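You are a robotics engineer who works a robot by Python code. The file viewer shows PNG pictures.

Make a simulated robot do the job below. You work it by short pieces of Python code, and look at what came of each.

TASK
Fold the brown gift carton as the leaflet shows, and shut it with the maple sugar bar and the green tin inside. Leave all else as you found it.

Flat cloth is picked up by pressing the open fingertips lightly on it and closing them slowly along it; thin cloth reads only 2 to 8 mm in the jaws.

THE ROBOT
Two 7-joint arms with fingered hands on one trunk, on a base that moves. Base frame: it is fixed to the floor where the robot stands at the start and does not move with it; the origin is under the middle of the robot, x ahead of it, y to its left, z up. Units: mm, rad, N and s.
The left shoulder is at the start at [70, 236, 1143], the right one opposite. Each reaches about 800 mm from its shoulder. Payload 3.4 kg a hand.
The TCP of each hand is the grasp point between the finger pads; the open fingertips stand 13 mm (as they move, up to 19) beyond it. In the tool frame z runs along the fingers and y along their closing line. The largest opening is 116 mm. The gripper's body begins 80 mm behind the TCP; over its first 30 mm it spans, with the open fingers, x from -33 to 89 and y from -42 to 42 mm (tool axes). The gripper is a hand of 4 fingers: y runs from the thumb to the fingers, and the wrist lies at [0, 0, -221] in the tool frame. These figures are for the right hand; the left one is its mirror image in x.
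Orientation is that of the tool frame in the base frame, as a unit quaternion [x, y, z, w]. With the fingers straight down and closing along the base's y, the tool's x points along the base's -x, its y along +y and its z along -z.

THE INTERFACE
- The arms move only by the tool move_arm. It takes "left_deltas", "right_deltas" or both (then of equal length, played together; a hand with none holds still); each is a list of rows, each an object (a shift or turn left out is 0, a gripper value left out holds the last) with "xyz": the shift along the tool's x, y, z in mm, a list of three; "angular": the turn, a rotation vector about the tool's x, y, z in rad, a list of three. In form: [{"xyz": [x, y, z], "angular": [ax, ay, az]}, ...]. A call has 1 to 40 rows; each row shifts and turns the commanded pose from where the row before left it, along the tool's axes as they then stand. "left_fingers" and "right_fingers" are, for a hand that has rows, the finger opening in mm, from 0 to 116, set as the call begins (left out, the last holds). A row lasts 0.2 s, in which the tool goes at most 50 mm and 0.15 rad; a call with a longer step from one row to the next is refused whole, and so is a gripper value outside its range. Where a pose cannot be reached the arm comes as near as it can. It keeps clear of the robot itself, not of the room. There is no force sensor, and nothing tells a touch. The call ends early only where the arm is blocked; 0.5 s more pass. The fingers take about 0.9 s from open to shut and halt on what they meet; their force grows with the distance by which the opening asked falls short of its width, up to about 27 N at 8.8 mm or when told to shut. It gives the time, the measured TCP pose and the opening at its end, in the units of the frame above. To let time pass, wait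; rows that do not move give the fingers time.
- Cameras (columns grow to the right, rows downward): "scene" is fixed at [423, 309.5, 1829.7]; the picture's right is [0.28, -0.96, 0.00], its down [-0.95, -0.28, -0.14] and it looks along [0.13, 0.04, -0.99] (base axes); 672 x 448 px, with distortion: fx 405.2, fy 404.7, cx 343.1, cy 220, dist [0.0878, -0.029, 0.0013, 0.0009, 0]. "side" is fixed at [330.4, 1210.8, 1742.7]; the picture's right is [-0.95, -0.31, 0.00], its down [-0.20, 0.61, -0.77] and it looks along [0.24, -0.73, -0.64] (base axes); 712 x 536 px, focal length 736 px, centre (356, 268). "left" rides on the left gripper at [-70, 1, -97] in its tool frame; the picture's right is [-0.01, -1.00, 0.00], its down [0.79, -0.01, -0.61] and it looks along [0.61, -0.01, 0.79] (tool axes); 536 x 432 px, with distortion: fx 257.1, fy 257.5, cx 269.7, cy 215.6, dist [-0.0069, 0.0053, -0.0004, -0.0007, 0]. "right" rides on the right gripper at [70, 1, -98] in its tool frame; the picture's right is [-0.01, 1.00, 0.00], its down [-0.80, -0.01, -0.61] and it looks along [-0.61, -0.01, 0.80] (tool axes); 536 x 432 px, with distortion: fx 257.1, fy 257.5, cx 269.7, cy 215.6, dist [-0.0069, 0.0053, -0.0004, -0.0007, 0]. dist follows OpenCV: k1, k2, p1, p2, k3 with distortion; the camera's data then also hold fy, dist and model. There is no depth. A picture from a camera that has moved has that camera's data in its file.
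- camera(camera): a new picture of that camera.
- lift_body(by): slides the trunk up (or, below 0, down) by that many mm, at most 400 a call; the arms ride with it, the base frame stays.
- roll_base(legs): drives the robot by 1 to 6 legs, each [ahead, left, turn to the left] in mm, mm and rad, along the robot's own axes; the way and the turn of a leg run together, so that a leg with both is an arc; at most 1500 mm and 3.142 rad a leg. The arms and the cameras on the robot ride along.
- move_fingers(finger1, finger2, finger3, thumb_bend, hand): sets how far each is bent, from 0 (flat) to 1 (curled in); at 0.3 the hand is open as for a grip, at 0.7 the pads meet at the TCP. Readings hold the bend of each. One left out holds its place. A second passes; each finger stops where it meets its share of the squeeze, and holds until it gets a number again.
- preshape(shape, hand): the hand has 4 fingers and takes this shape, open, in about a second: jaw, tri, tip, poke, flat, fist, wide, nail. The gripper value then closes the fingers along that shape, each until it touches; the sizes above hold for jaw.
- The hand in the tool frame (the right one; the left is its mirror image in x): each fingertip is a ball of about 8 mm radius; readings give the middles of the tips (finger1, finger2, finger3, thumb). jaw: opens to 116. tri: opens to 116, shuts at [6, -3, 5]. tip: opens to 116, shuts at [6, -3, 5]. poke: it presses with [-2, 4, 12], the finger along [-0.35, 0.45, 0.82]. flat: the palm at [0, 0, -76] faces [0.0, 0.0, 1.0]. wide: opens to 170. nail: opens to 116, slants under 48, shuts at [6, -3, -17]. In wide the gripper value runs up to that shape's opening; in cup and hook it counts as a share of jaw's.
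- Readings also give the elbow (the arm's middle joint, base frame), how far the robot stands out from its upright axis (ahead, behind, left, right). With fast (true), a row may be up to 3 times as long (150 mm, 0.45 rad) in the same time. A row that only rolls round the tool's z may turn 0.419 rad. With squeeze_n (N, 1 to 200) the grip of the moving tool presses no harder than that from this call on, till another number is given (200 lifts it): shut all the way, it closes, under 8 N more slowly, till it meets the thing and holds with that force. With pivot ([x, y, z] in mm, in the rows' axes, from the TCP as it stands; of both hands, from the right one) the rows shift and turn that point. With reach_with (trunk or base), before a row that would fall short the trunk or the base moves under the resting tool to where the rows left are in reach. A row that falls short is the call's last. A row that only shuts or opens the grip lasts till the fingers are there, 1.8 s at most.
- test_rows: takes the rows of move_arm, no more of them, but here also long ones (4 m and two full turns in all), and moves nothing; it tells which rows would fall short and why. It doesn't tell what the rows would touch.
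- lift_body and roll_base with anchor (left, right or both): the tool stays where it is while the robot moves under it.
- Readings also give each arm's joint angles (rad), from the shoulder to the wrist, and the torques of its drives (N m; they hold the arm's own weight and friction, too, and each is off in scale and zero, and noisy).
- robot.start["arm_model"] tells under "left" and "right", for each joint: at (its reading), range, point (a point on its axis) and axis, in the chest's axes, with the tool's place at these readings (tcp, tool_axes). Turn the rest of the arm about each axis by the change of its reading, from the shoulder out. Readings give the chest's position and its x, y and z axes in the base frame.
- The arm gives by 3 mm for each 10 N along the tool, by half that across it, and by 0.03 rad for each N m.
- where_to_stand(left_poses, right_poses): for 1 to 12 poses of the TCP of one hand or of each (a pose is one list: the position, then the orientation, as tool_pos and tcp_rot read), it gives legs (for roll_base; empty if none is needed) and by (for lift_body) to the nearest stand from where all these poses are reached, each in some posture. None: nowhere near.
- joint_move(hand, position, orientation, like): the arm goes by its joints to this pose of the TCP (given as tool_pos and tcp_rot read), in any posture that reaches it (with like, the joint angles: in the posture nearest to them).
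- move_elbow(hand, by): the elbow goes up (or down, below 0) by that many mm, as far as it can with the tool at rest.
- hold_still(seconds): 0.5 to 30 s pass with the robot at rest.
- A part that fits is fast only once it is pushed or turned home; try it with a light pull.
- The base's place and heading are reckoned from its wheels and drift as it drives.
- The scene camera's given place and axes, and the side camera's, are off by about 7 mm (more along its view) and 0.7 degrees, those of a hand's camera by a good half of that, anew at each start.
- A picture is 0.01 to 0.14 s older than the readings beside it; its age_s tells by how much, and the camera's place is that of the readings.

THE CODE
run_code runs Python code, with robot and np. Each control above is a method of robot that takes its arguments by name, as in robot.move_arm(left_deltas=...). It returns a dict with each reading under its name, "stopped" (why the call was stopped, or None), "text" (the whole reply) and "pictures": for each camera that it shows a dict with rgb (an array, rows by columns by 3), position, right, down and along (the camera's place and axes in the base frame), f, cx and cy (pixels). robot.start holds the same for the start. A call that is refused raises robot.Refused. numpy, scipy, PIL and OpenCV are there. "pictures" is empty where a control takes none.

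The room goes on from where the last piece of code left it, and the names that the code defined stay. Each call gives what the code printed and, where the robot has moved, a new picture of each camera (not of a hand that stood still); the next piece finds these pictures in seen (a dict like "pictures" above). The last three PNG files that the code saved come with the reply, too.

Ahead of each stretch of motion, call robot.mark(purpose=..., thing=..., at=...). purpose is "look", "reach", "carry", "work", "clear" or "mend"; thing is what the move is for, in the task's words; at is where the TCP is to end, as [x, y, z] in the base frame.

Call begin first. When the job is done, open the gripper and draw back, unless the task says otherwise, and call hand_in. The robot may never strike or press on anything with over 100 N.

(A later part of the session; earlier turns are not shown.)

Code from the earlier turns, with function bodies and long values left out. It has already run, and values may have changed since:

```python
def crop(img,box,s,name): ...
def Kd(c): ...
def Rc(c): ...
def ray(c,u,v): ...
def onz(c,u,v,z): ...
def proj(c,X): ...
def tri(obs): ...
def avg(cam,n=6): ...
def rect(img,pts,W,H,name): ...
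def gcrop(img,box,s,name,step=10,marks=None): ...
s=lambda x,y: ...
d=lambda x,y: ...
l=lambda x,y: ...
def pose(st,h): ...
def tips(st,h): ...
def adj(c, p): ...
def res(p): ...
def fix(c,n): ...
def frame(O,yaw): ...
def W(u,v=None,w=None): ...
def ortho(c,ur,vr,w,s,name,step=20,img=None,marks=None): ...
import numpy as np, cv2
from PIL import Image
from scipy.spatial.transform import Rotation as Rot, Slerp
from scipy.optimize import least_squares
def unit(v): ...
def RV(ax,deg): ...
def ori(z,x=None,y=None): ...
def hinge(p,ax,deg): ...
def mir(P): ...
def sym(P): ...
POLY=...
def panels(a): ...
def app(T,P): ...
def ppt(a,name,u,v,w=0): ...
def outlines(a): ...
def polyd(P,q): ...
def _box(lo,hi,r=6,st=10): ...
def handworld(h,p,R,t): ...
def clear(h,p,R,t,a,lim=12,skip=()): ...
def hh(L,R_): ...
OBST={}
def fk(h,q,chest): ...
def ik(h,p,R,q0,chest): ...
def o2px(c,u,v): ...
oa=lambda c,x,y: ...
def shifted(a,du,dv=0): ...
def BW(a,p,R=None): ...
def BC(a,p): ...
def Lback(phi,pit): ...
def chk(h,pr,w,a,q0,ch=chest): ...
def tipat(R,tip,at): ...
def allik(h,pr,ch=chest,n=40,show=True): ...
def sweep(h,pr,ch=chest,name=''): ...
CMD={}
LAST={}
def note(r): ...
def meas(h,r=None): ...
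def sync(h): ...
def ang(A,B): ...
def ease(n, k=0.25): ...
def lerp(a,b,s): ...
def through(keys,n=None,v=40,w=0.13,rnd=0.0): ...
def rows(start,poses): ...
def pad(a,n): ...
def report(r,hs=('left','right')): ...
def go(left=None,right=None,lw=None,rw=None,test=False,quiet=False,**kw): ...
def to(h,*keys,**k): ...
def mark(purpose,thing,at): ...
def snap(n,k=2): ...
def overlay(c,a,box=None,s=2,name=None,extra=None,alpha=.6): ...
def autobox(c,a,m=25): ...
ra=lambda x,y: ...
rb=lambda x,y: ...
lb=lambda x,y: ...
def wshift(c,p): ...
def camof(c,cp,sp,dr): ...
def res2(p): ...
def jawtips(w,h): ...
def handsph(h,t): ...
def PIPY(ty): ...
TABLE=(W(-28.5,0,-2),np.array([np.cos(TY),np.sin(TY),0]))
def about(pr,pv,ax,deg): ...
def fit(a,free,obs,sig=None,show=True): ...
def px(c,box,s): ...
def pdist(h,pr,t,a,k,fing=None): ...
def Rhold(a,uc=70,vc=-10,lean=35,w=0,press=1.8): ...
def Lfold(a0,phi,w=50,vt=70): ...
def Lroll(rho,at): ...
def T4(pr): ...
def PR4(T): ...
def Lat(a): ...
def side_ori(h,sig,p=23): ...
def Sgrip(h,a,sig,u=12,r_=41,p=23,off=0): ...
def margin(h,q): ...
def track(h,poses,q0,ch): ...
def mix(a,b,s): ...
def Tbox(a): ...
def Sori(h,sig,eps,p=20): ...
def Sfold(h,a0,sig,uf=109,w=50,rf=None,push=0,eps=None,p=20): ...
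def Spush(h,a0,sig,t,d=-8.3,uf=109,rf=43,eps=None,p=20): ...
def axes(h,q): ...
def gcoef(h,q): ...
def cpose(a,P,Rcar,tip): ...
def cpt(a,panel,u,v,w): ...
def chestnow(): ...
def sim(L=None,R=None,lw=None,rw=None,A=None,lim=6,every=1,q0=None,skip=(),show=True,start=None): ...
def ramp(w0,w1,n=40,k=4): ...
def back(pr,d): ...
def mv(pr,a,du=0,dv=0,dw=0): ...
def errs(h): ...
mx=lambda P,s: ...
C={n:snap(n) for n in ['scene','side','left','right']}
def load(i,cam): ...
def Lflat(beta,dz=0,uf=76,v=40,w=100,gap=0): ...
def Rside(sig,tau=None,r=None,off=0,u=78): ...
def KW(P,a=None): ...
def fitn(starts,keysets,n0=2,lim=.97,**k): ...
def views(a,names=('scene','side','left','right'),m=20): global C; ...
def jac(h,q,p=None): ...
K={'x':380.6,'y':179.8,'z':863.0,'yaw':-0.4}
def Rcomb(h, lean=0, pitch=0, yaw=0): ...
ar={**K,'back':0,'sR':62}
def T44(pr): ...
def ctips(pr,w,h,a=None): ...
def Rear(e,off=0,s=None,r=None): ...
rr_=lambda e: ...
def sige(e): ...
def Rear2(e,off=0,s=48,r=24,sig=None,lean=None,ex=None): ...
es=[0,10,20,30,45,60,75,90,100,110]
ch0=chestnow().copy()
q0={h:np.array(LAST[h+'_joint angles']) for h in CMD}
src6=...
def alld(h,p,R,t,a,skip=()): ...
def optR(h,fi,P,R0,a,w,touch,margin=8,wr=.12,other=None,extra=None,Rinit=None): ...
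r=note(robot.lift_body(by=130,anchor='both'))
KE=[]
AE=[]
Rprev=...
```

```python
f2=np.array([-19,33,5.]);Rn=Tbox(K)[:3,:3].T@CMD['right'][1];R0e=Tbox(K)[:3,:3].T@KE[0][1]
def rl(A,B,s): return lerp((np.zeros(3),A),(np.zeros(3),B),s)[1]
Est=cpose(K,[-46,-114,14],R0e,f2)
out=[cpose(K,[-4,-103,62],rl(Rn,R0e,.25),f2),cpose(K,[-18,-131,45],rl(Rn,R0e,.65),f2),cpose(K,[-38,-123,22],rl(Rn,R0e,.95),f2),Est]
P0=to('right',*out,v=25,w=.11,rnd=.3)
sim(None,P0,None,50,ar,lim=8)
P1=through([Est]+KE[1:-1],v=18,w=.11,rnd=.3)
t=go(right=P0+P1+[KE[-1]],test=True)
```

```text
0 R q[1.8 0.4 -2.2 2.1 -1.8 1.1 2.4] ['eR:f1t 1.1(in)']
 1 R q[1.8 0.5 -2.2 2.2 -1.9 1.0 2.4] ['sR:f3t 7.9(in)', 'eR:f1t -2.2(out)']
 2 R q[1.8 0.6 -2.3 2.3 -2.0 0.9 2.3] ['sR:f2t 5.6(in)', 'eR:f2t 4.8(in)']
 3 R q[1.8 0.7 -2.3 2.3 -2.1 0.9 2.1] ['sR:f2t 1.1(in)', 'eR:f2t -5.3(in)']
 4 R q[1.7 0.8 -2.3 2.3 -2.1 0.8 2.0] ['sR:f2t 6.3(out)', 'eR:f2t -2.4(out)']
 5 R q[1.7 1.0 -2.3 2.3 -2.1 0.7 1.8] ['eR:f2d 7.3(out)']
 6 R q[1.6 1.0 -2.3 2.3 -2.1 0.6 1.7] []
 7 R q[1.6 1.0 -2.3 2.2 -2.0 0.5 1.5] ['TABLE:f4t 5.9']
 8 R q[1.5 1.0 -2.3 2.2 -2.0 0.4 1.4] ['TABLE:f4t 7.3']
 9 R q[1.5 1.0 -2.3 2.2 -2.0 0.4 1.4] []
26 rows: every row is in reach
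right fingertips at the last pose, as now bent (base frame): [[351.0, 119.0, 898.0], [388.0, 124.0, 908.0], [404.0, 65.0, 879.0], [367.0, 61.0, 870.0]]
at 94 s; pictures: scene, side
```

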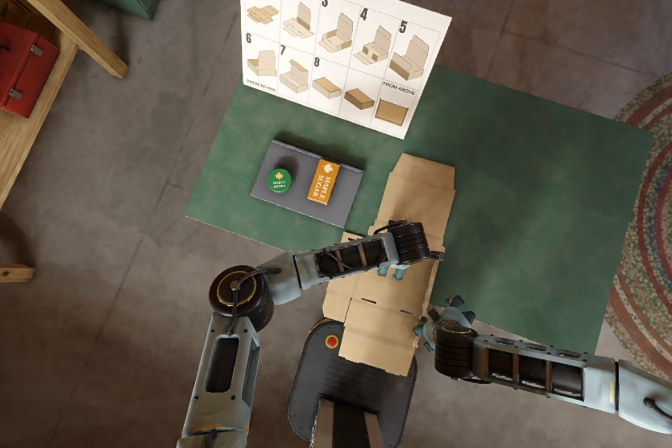

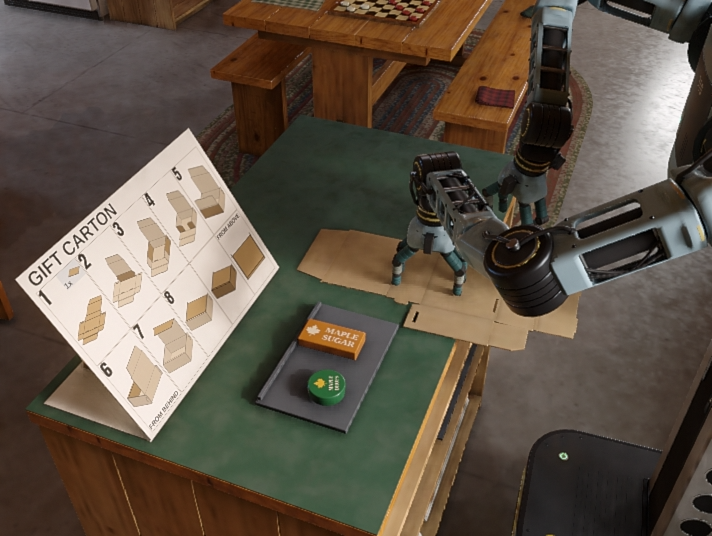

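```python
P1=through([Est]+KE[1:5],v=16,w=.11,rnd=.3)
mark('mend','carton right ear',P1[-1][0])
r=go(to('left',mv(CMD['left'],K,0,0,-2),n=4),P0+P1)
views(AE[4])
```

```text
t 97.7 stopped None
left [512.2 206.3 875.7] err (array([-0.62, -1.33,  8.2 ]), array([ 0.  , -0.  , -0.04])) w 97.8 q [0.995, 0.36, -1.354, 1.436, 1.04, -1.496, 1.101] tq [4.82, 0.49, -0.17, 0.94, 0.24, 0.1, 0.11] 
   tips [[-19.1, 56.5, 4.9], [19.7, 56.5, 4.6], [19.0, -55.2, 5.0], [-17.7, -57.1, 5.2]] bend [0.37, 0.37, 0.38, 0.36] elbow [335.4, 455.5, 1133.6]
right [350.2  75.8 892.1] err (array([0.73, 1.07, 3.76]), array([-0.09, -0.01,  0.19])) w 50.6 q [1.107, 0.918, -1.874, 2.361, -2.56, 1.009, 2.494] tq [7.75, 0.37, 6.12, 4.53, -0.41, -0.44, 0.07] 
   tips [[18.9, 33.4, 3.8], [-18.8, 32.7, 4.9], [-18.7, -34.0, 4.8], [18.5, -32.9, 4.2]] bend [0.53, 0.53, 0.52, 0.52] elbow [275.4, -288.1, 1181.8]
scene (302, 132, 476, 397) 2.943
side (276, 193, 603, 370) 2.385
at 98 s; pictures: scene, right, side, a.png, b.png
```

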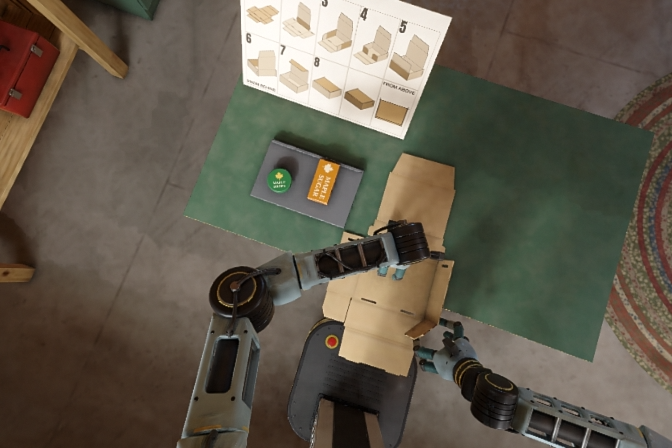

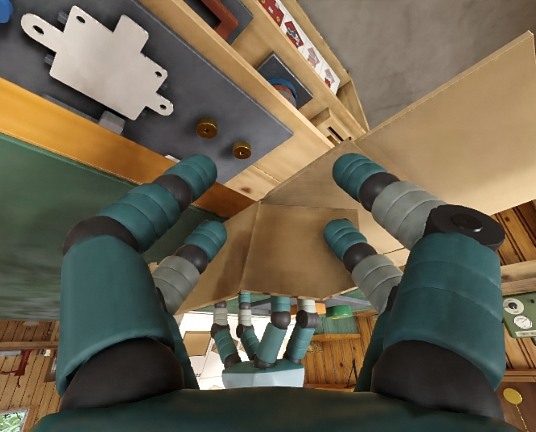

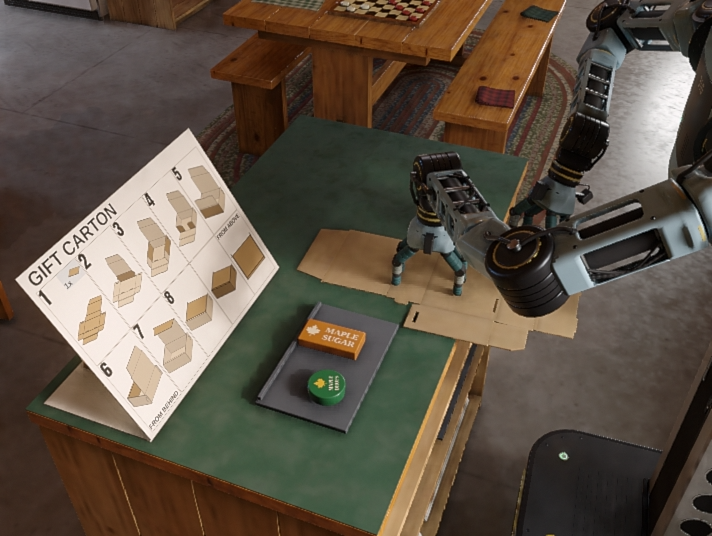

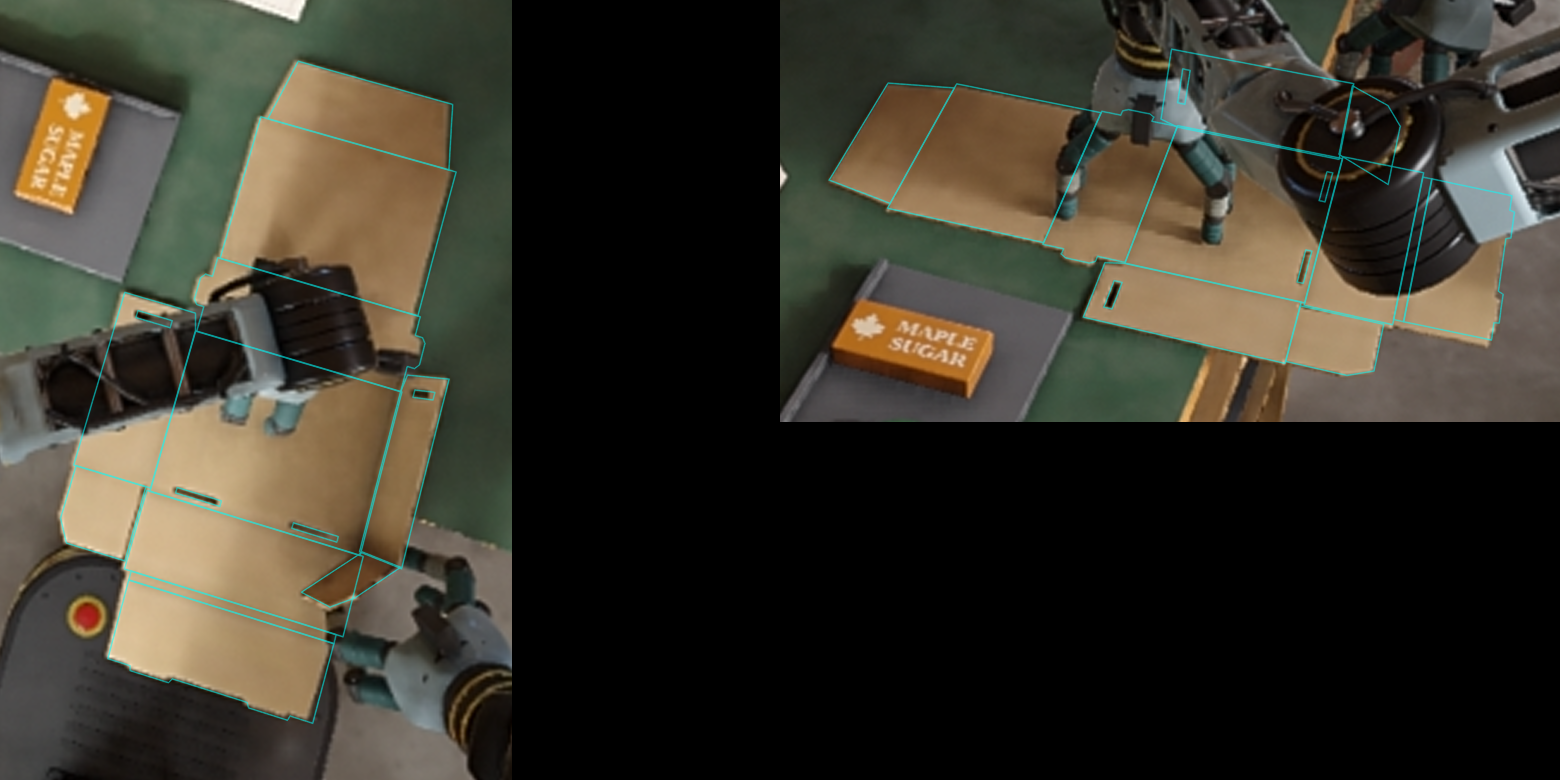

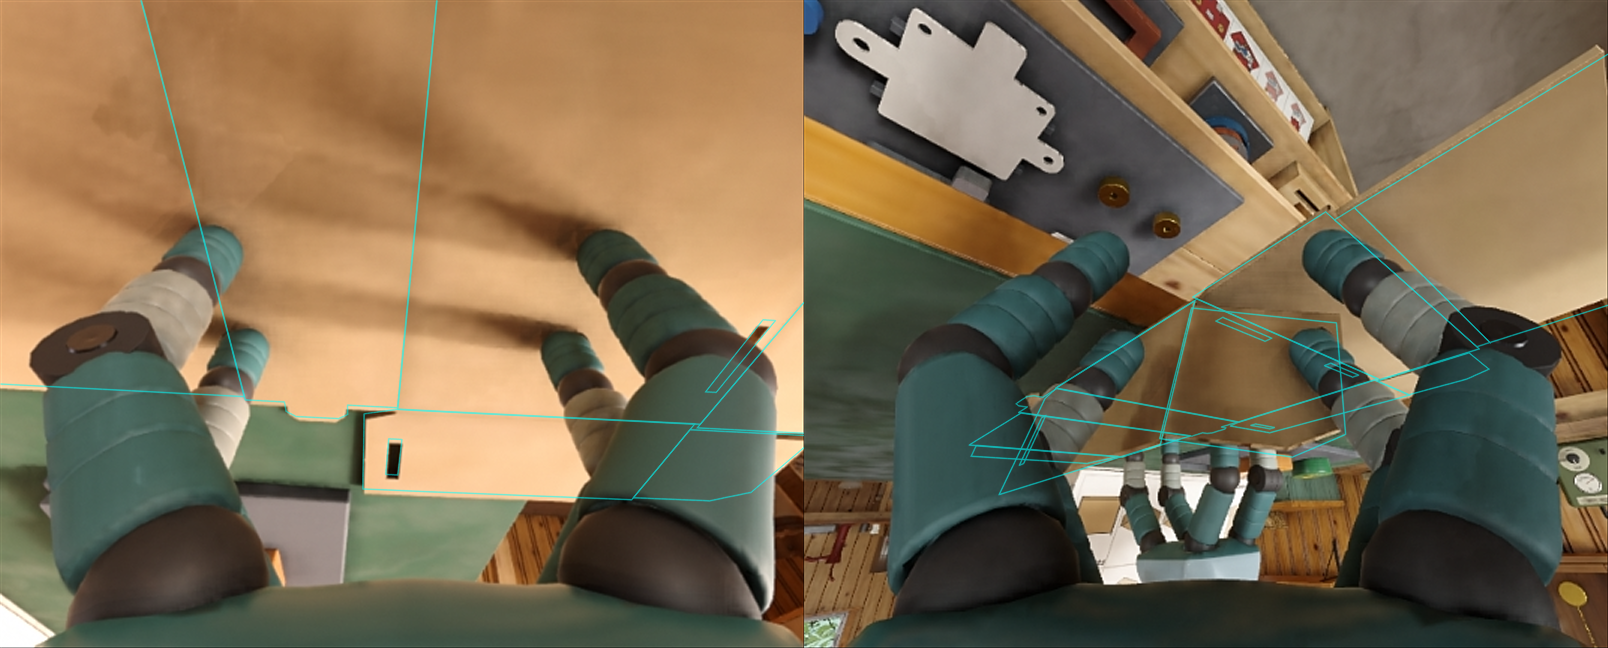

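```python
P=to('right',*KE[5:9],lerp(KE[8],KE[9],.7),v=16,w=.11,rnd=.3)
mark('work','carton right ear',P[-1][0])
r=go(right=P);print(gcoef('right',LAST['right_joint angles']))
views({**ar,'eR':107})
```

```text
t 100.5 stopped None
left [512.3 206.3 875.6] err (array([-0.52, -1.33,  8.1 ]), array([ 0.  , -0.  , -0.04])) w 97.8 q [0.993, 0.358, -1.354, 1.435, 1.04, -1.494, 1.101] tq [4.54, 0.6, -0.14, 1.0, 0.2, 0.11, 0.11] 
   tips [[-19.1, 56.5, 4.9], [19.7, 56.5, 4.6], [19.0, -55.2, 5.0], [-17.7, -57.1, 5.2]] bend [0.37, 0.37, 0.38, 0.36] elbow [336.8, 457.5, 1133.0]
right [373.7  88.9 892.3] err (array([ 0.23, -2.3 ,  1.2 ]), array([ 0.07, -0.07,  0.18])) w 51.0 q [0.969, 0.958, -1.677, 2.253, -2.36, 0.848, 2.826] tq [7.8, 2.11, 5.56, 3.63, -0.25, -0.53, 0.03] 
   tips [[18.9, 33.4, 3.8], [-19.8, 32.9, 3.7], [-18.7, -34.0, 4.8], [18.5, -32.9, 4.2]] bend [0.53, 0.52, 0.52, 0.52] elbow [256.3, -293.7, 1167.7]
[-0.1 -0.5 -0. ]
scene (302, 132, 478, 397) 2.943
side (276, 192, 603, 370) 2.385
at 101 s; pictures: scene, right, side, a.png, b.png
```

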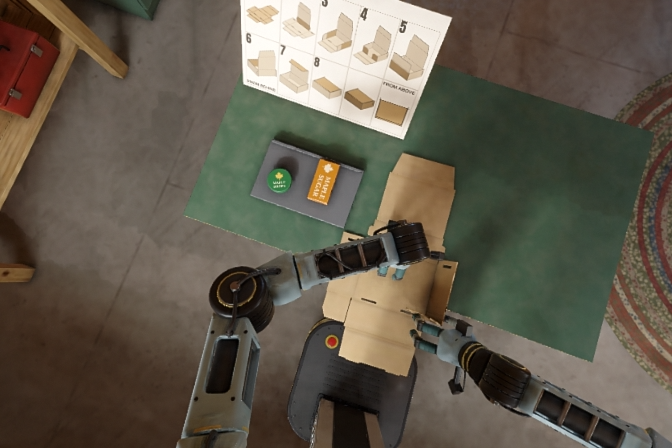

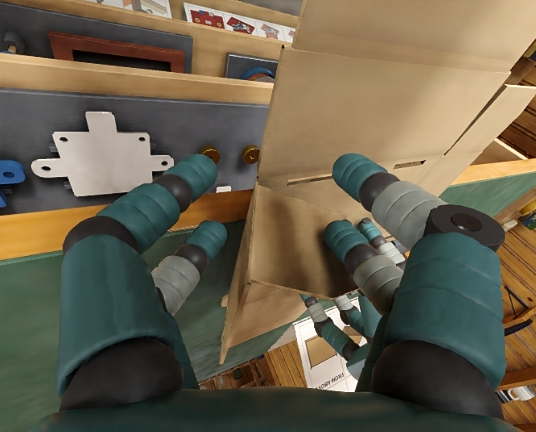

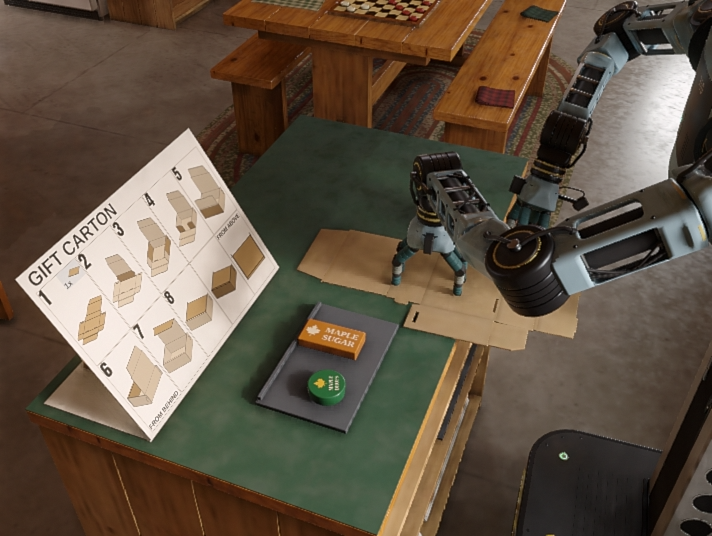

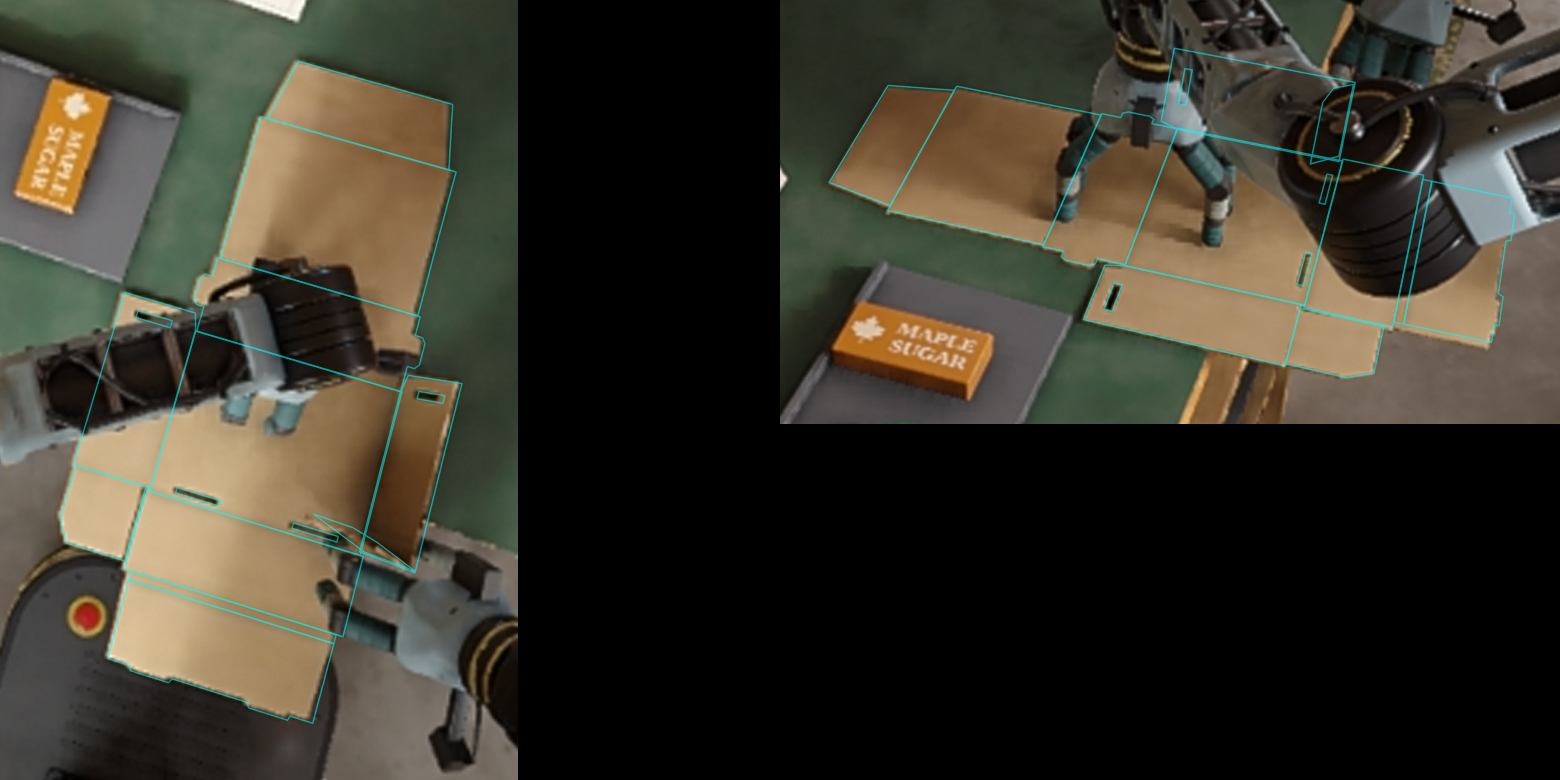

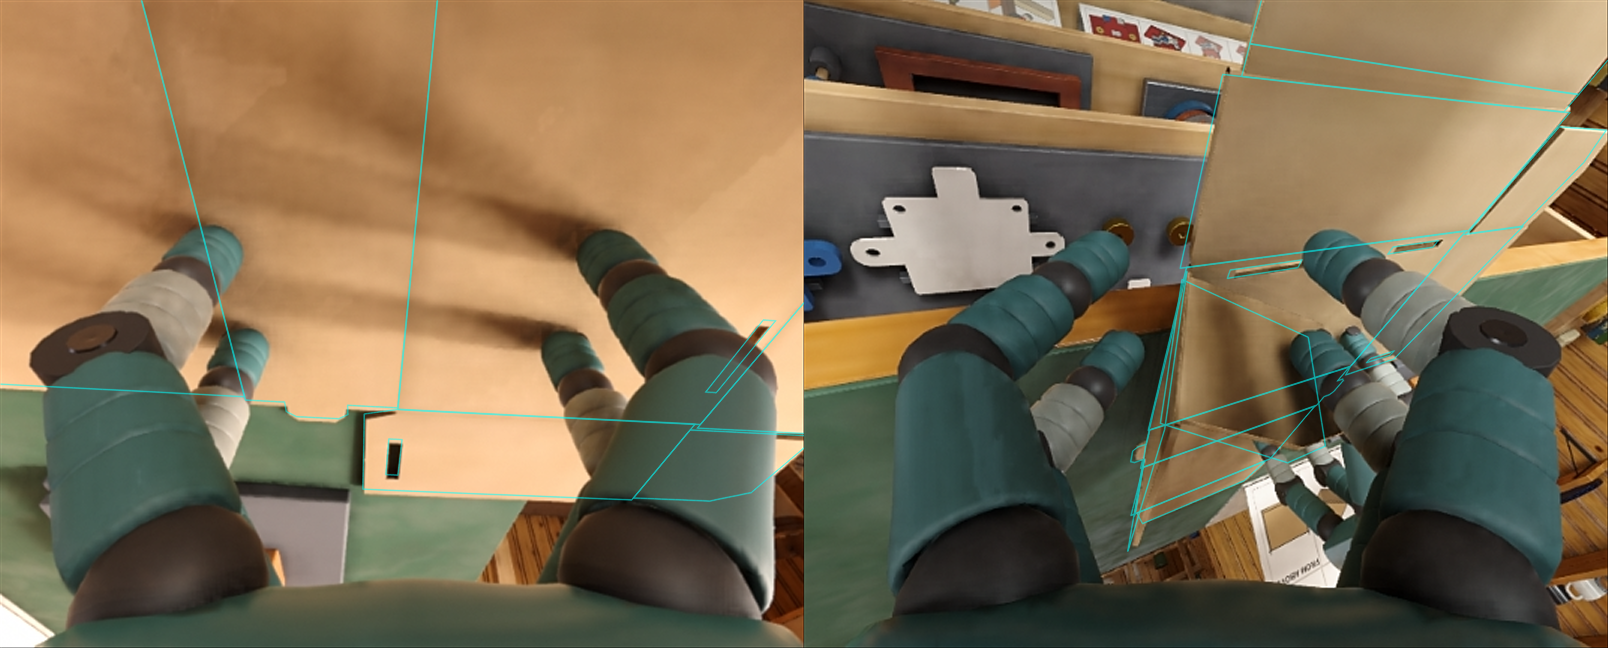

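```python
Rc0=CMD['right'];Lc0=CMD['left']
print(ctips(Lc0,100,'left'))
PRa=to('right',mv(Rc0,K,4,-.5,0),mv(back(Rc0,20),K,0,0,0),mv(back(Rc0,58),K,-6,0,0),v=14,rnd=.3)
sim(None,PRa,None,50,{**ar,'eR':100},lim=6)
pvL=app(T44(Lc0),[0,-58,5]);axL=Lc0[1][:,0]
def Lpitch(th,dz): 
    Rr=RV(axL,-th);return pvL+Rr@(Lc0[0]-pvL)+np.array([0,0,dz]),Rr@Lc0[1]
print(ctips(Lpitch(32,7),100,'left'))
PLa=to('left',Lpitch(0,2.5),*[Lpitch(t,np.interp(t,[0,34],[2.5,6.5])) for t in (6,12,18,24,30,35)],back(Lpitch(35,7),22),v=20,w=.08)
print(len(PLa),len(PRa))
t=go(PLa,PRa,test=True)
```

```text
[[191.0, 14.0, -0.0], [189.0, 52.0, -0.0], [73.0, 44.0, -0.0], [75.0, 6.0, -0.0]]
 0 R q[0.8 1.0 -1.5 2.2 -2.3 0.9 2.8] ['eR:f2t -7.4(out)']
 1 R q[0.8 1.0 -1.5 2.3 -2.3 0.9 2.8] ['eR:f2t -2.9(out)']
 2 R q[0.8 1.0 -1.5 2.3 -2.3 0.9 2.8] ['eR:f2t 1.3(out)']
 3 R q[0.9 1.1 -1.5 2.4 -2.3 0.9 2.8] ['eR:f2t 5.6(out)']
 4 R q[0.9 1.1 -1.5 2.4 -2.3 1.0 2.7] []
 5 R q[0.9 1.1 -1.5 2.4 -2.2 1.0 2.7] []
[[174.0, 13.0, 68.0], [171.0, 51.0, 68.0], [73.0, 44.0, 6.0], [75.0, 6.0, 6.0]]
11 6
11 rows: every row is in reach
left fingertips at the last pose, as now bent (base frame): [[536.0, 190.0, 953.0], [533.0, 228.0, 953.0], [443.0, 222.0, 889.0], [443.0, 185.0, 888.0]]
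right fingertips at the last pose, as now bent (base frame): [[332.0, 93.0, 948.0], [368.0, 98.0, 958.0], [384.0, 39.0, 930.0], [347.0, 35.0, 921.0]]
at 101 s; pictures: scene, side
```

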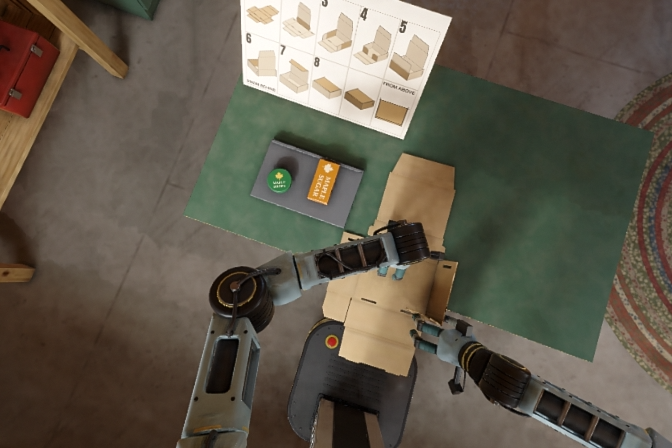

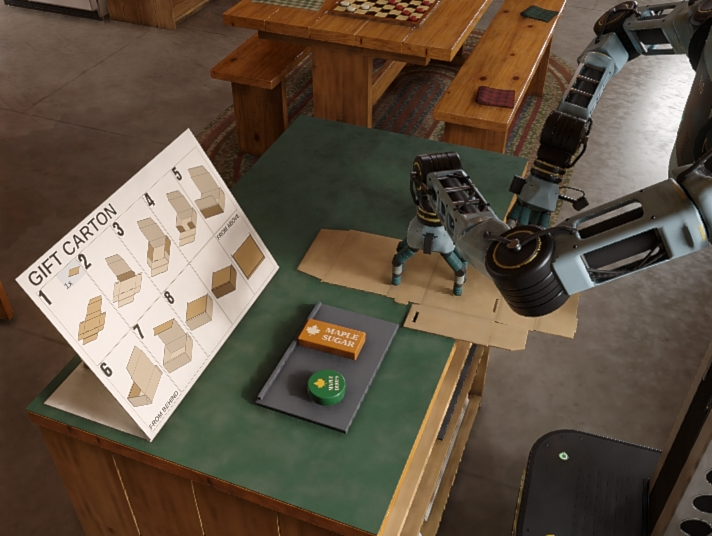

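```python
mark('clear','carton',PLa[-1][0])
r=go([Lc0]*2+PLa,PRa)
views({**K,'back':47,'sR':62,'eR':60})
```

```text
t 104.3 stopped None
left [485.4 205.1 924.7] err (array([-1.5 , -0.9 , -0.18]), array([0.18, 0.26, 0.11])) w 100.9 q [0.955, 0.529, -1.545, 2.044, 0.36, -1.564, 1.581] tq [9.8, 0.02, 5.1, 4.33, -0.46, -0.09, 0.08] 
   tips [[-18.5, 57.2, 4.8], [19.6, 58.4, 4.9], [19.1, -58.4, 5.5], [-18.8, -58.0, 5.4]] bend [0.36, 0.36, 0.35, 0.35] elbow [316.2, 497.8, 1127.3]
right [357.8  65.  942.1] err (array([0.7 , 0.18, 0.42]), array([0.03, 0.05, 0.19])) w 51.2 q [1.028, 1.131, -1.618, 2.449, -2.246, 0.913, 2.787] tq [6.59, 2.51, 5.2, 4.25, -0.17, -0.53, 0.08] 
   tips [[18.9, 33.4, 3.8], [-19.8, 32.9, 3.7], [-18.7, -34.0, 4.8], [18.5, -32.9, 4.2]] bend [0.53, 0.53, 0.52, 0.52] elbow [233.0, -322.0, 1198.5]
scene (302, 142, 490, 397) 3.059
side (314, 137, 603, 370) 2.699
at 104 s; pictures: scene, right, left, side, a.png, b.png
```

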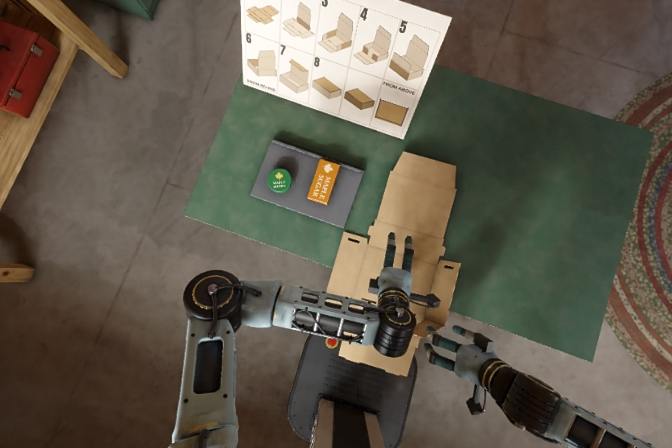

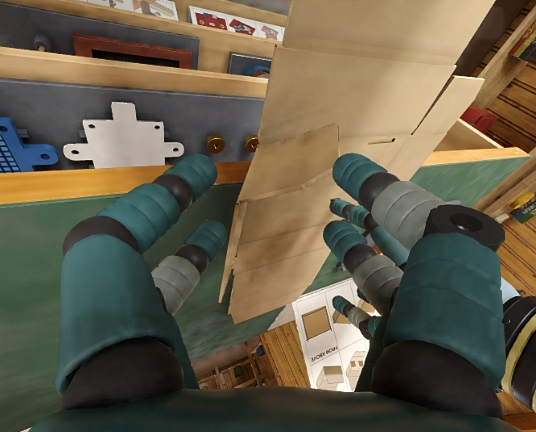

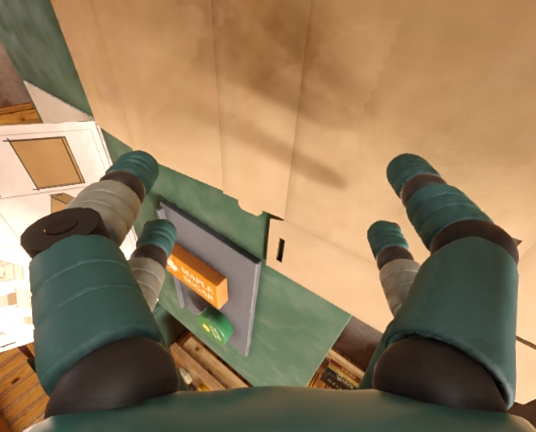

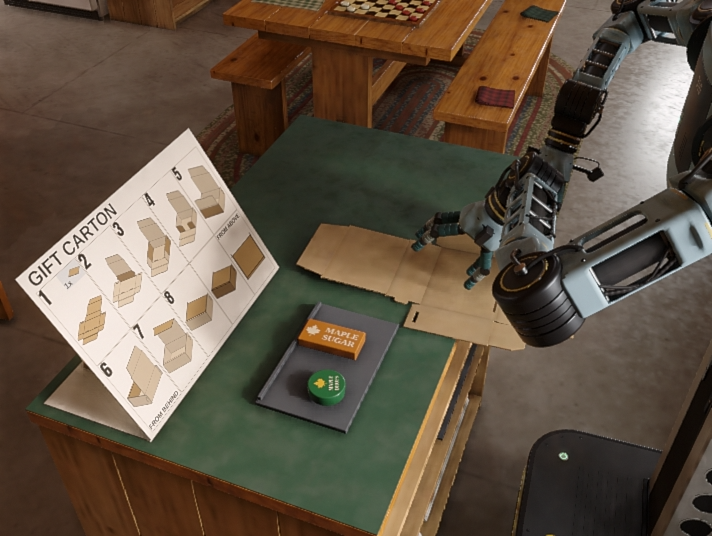

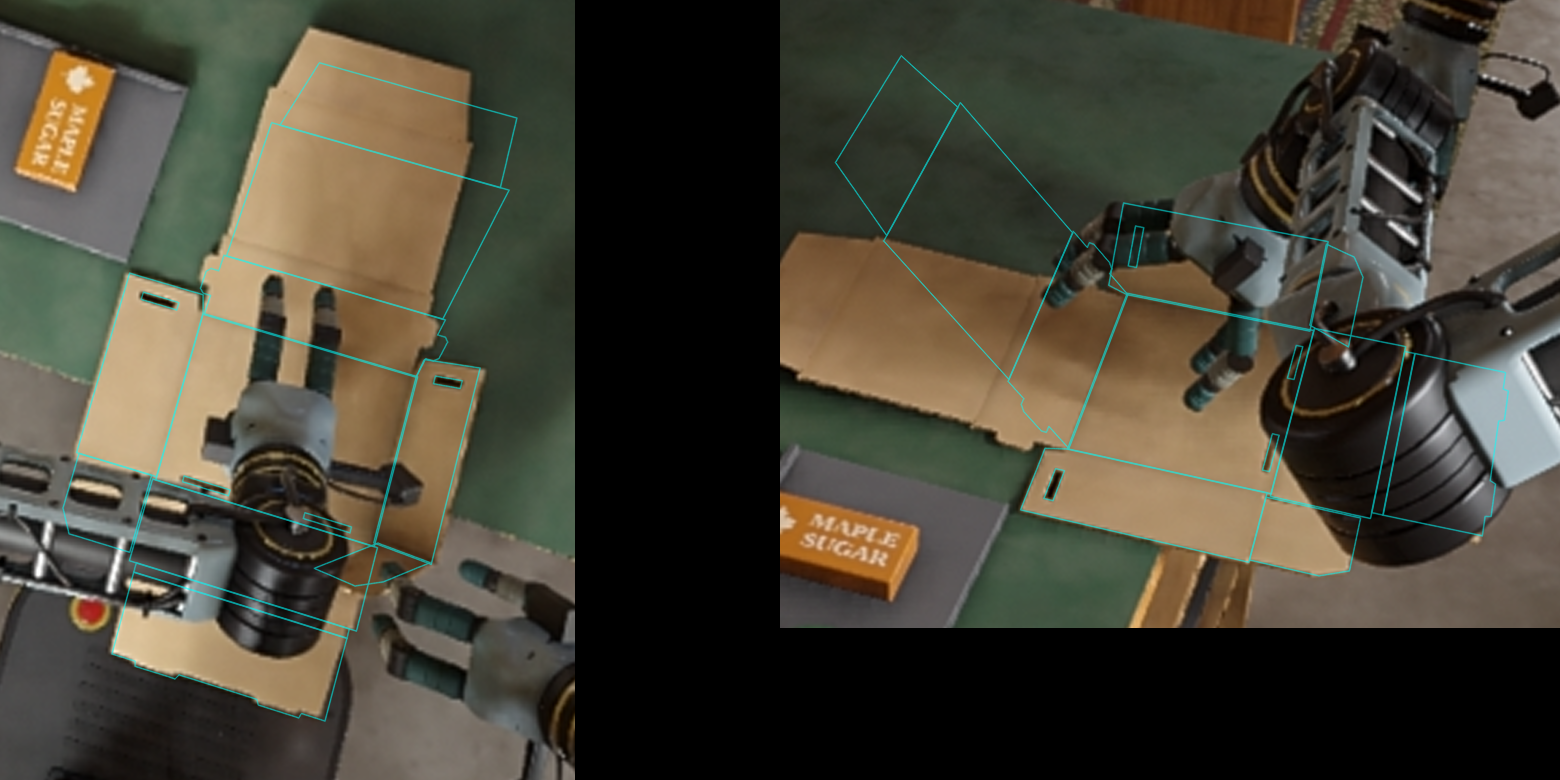

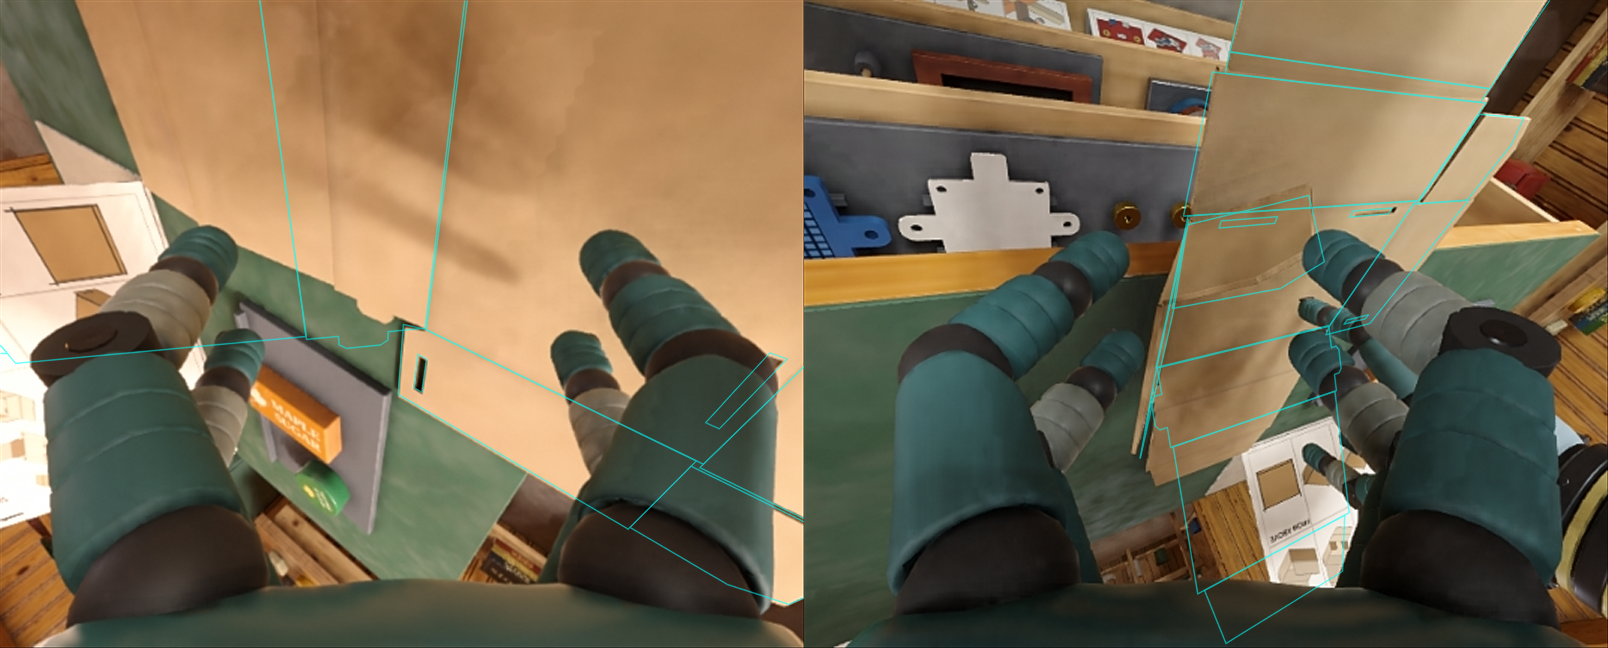

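```python
S=C['scene_px'];D=C['side_px'];Rr=px(C['right'],(0,0),1.5);Lc=px(C['left'],(0,0),1.5)
Image.fromarray(np.hstack([overlay(C['scene'],None,(320,140,480,400),3.5)[:900],overlay(C['side'],None,(280,200,540,360),3.5).repeat(1,0)[:560].tolist() and np.vstack([overlay(C['side'],None,(280,200,540,360),3.5),np.zeros((340,910,3),np.uint8)])])).save('a.png')
Image.fromarray(overlay(C['right'],None,(200,20,500,340),3.3)).save('b.png')
```

```text
at 104 s; pictures: a.png, b.png
```

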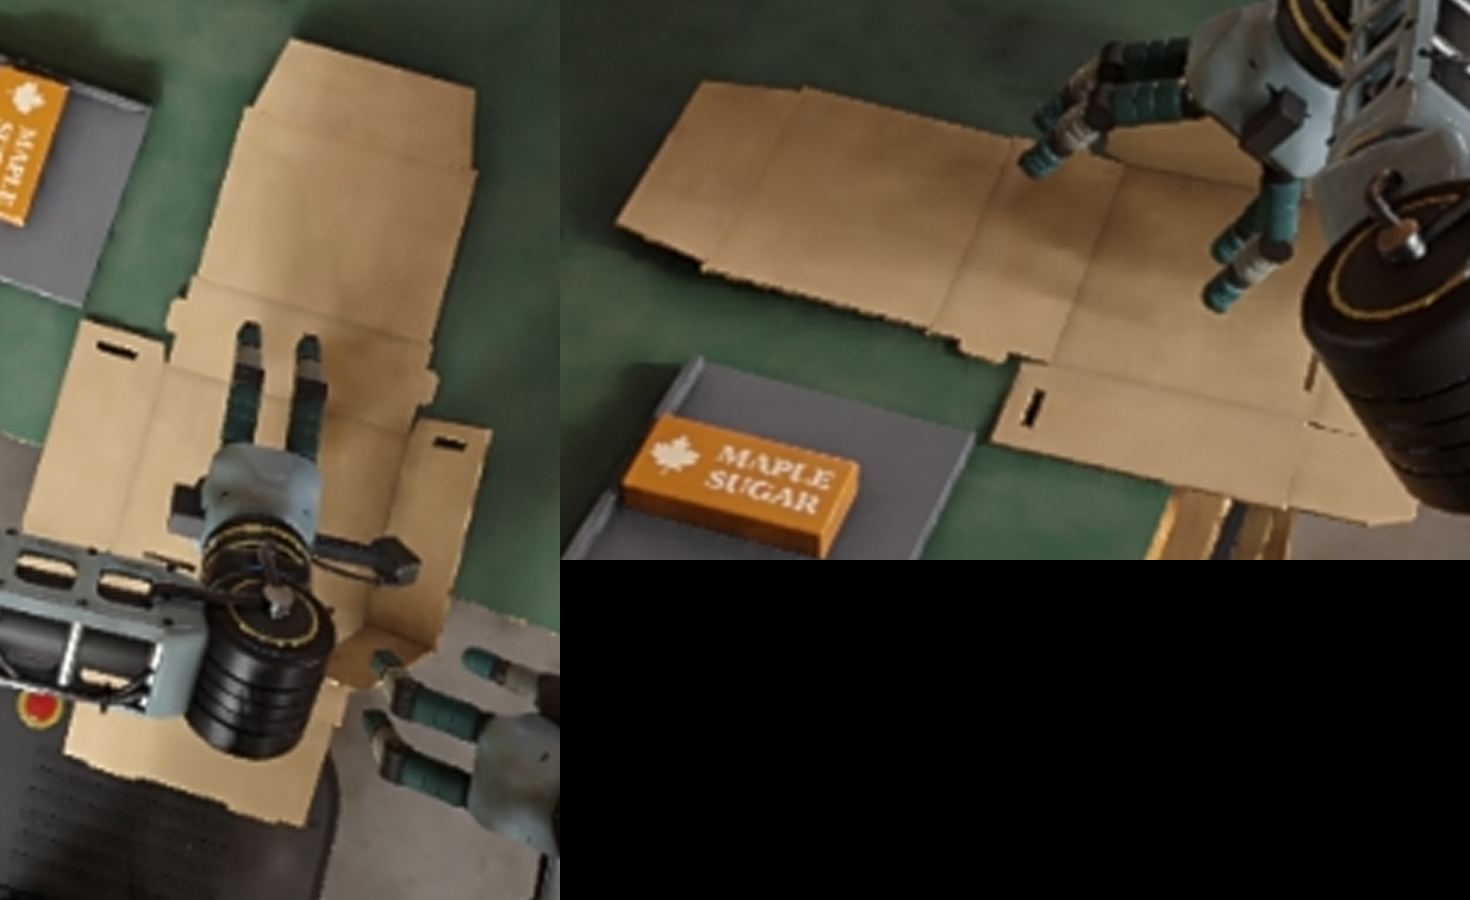

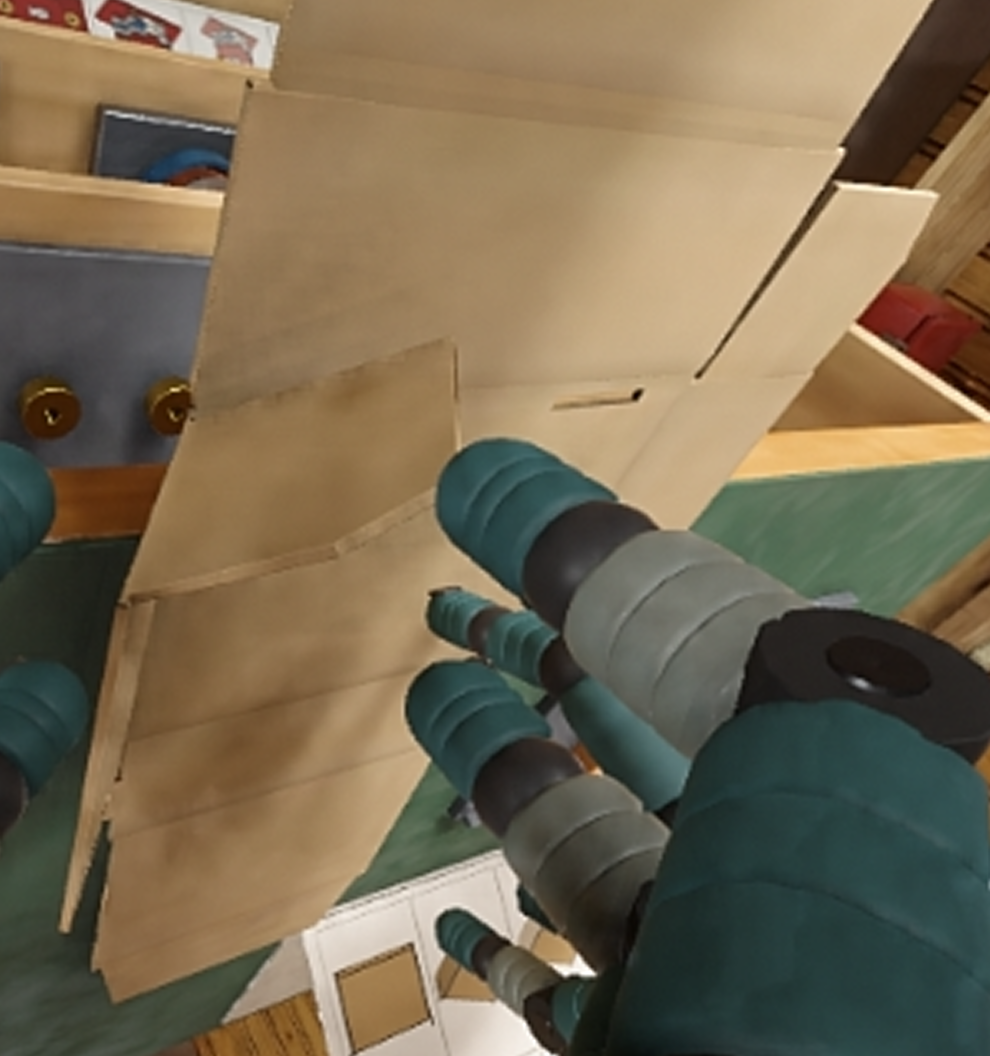

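```python
S=px(C['scene'],(320,140),3.5);D=px(C['side'],(280-160,200),3.5);Rr=px(C['right'],(200,20),3.3)
obs=[S('tuckL',292,39),S('tuckR',475,90),S('lidL',245,107),S('lidR',478,171),S('sLb',80,319),S('sRb',491,430),S('ssL',117,350),S('ssR',449,443),S('inL',65,751),S('inR',304,826),
 D('tuckR',703,82),D('tuckL',614,222),D('lidL',700,270),D('lidR',803,87),D('sLb',990,441),D('sLb0',1023,364),D('ssL',1033,409),D('eL2',1376,524),
 Rr('frR',247,83),Rr('frL',843,149),Rr('eL0',836,182),Rr('eL',937,192),Rr(('eR',-59,-90,-1.5),450,341),Rr(('eR',-42,-148,-1.5),337,548),Rr(('sR',.5,-150,-1.5),140,602),Rr(('sR',145,-150,-1.5),66,932),Rr('tuckR',116,1002),Rr('lidR',92,969),Rr('slotL',598,400)]
g6=fit({**K,'back':4,'sR':62,'eR':52},['x','y','yaw','back','lid','sR','eR','front','sL'],obs,{'lid':1,'front':3,'sL':2})
print(cpt(g6,'lid',300,83,-3),cpt(g6,'tuck',360,68,-3))
```

```text
{'x': '380.9+-0.5', 'y': '181.6+-0.6', 'yaw': '-0.1+-0.1', 'back': '3.3+-0.7', 'lid': '0.2+-1.0', 'sR': '55.5+-0.7', 'eR': '54.3+-0.6', 'front': '-2.6+-0.6', 'sL': '2.2+-0.7'} cam shifts [-0.  -0.1 -0.1  0.2 -0.1  0.  -1.3  1.7  0.5]
[('tuckL', [-1.0, -0.2]), ('tuckR', [-0.0, -0.2]), ('lidL', [-0.5, -0.1]), ('lidR', [0.0, 0.1]), ('sLb', [0.4, -0.1]), ('sRb', [-0.0, -0.5]), ('ssL', [-0.3, 0.2]), ('ssR', [0.4, 0.2]), ('inL', [-0.2, 0.3]), ('inR', [0.3, 0.1]), ('tuckR', [-0.6, -0.3]), ('tuckL', [0.3, 0.5]), ('lidL', [0.5, -0.2]), ('lidR', [-0.2, -0.2]), ('sLb', [0.0, -0.0]), ('sLb0', [-0.6, 0.0]), ('ssL', [0.2, 0.1]), ('eL2', [0.7, 0.3]), ('frR', [0.0, 0.3]), ('frL', [-0.4, 0.2]), ('eL0', [-0.2, 0.0]), ('eL', [-0.1, 0.1]), (('eR', -59, -90, -1.5), [2.7, 0.0]), (('eR', -42, -148, -1.5), [6.3, -1.0]), (('sR', 0.5, -150, -1.5), [-5.1, 0.4]), (('sR', 145, -150, -1.5), [-0.5, 0.1]), ('tuckR', [-0.6, -0.2]), ('lidR',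 [-0.0, 0.3]), ('slotL', [-0.1, -1.1])]
[299.8  83.    7.1] [359.7  68.   10.7]
at 104 s; pictures: none, as the robot has not moved
```

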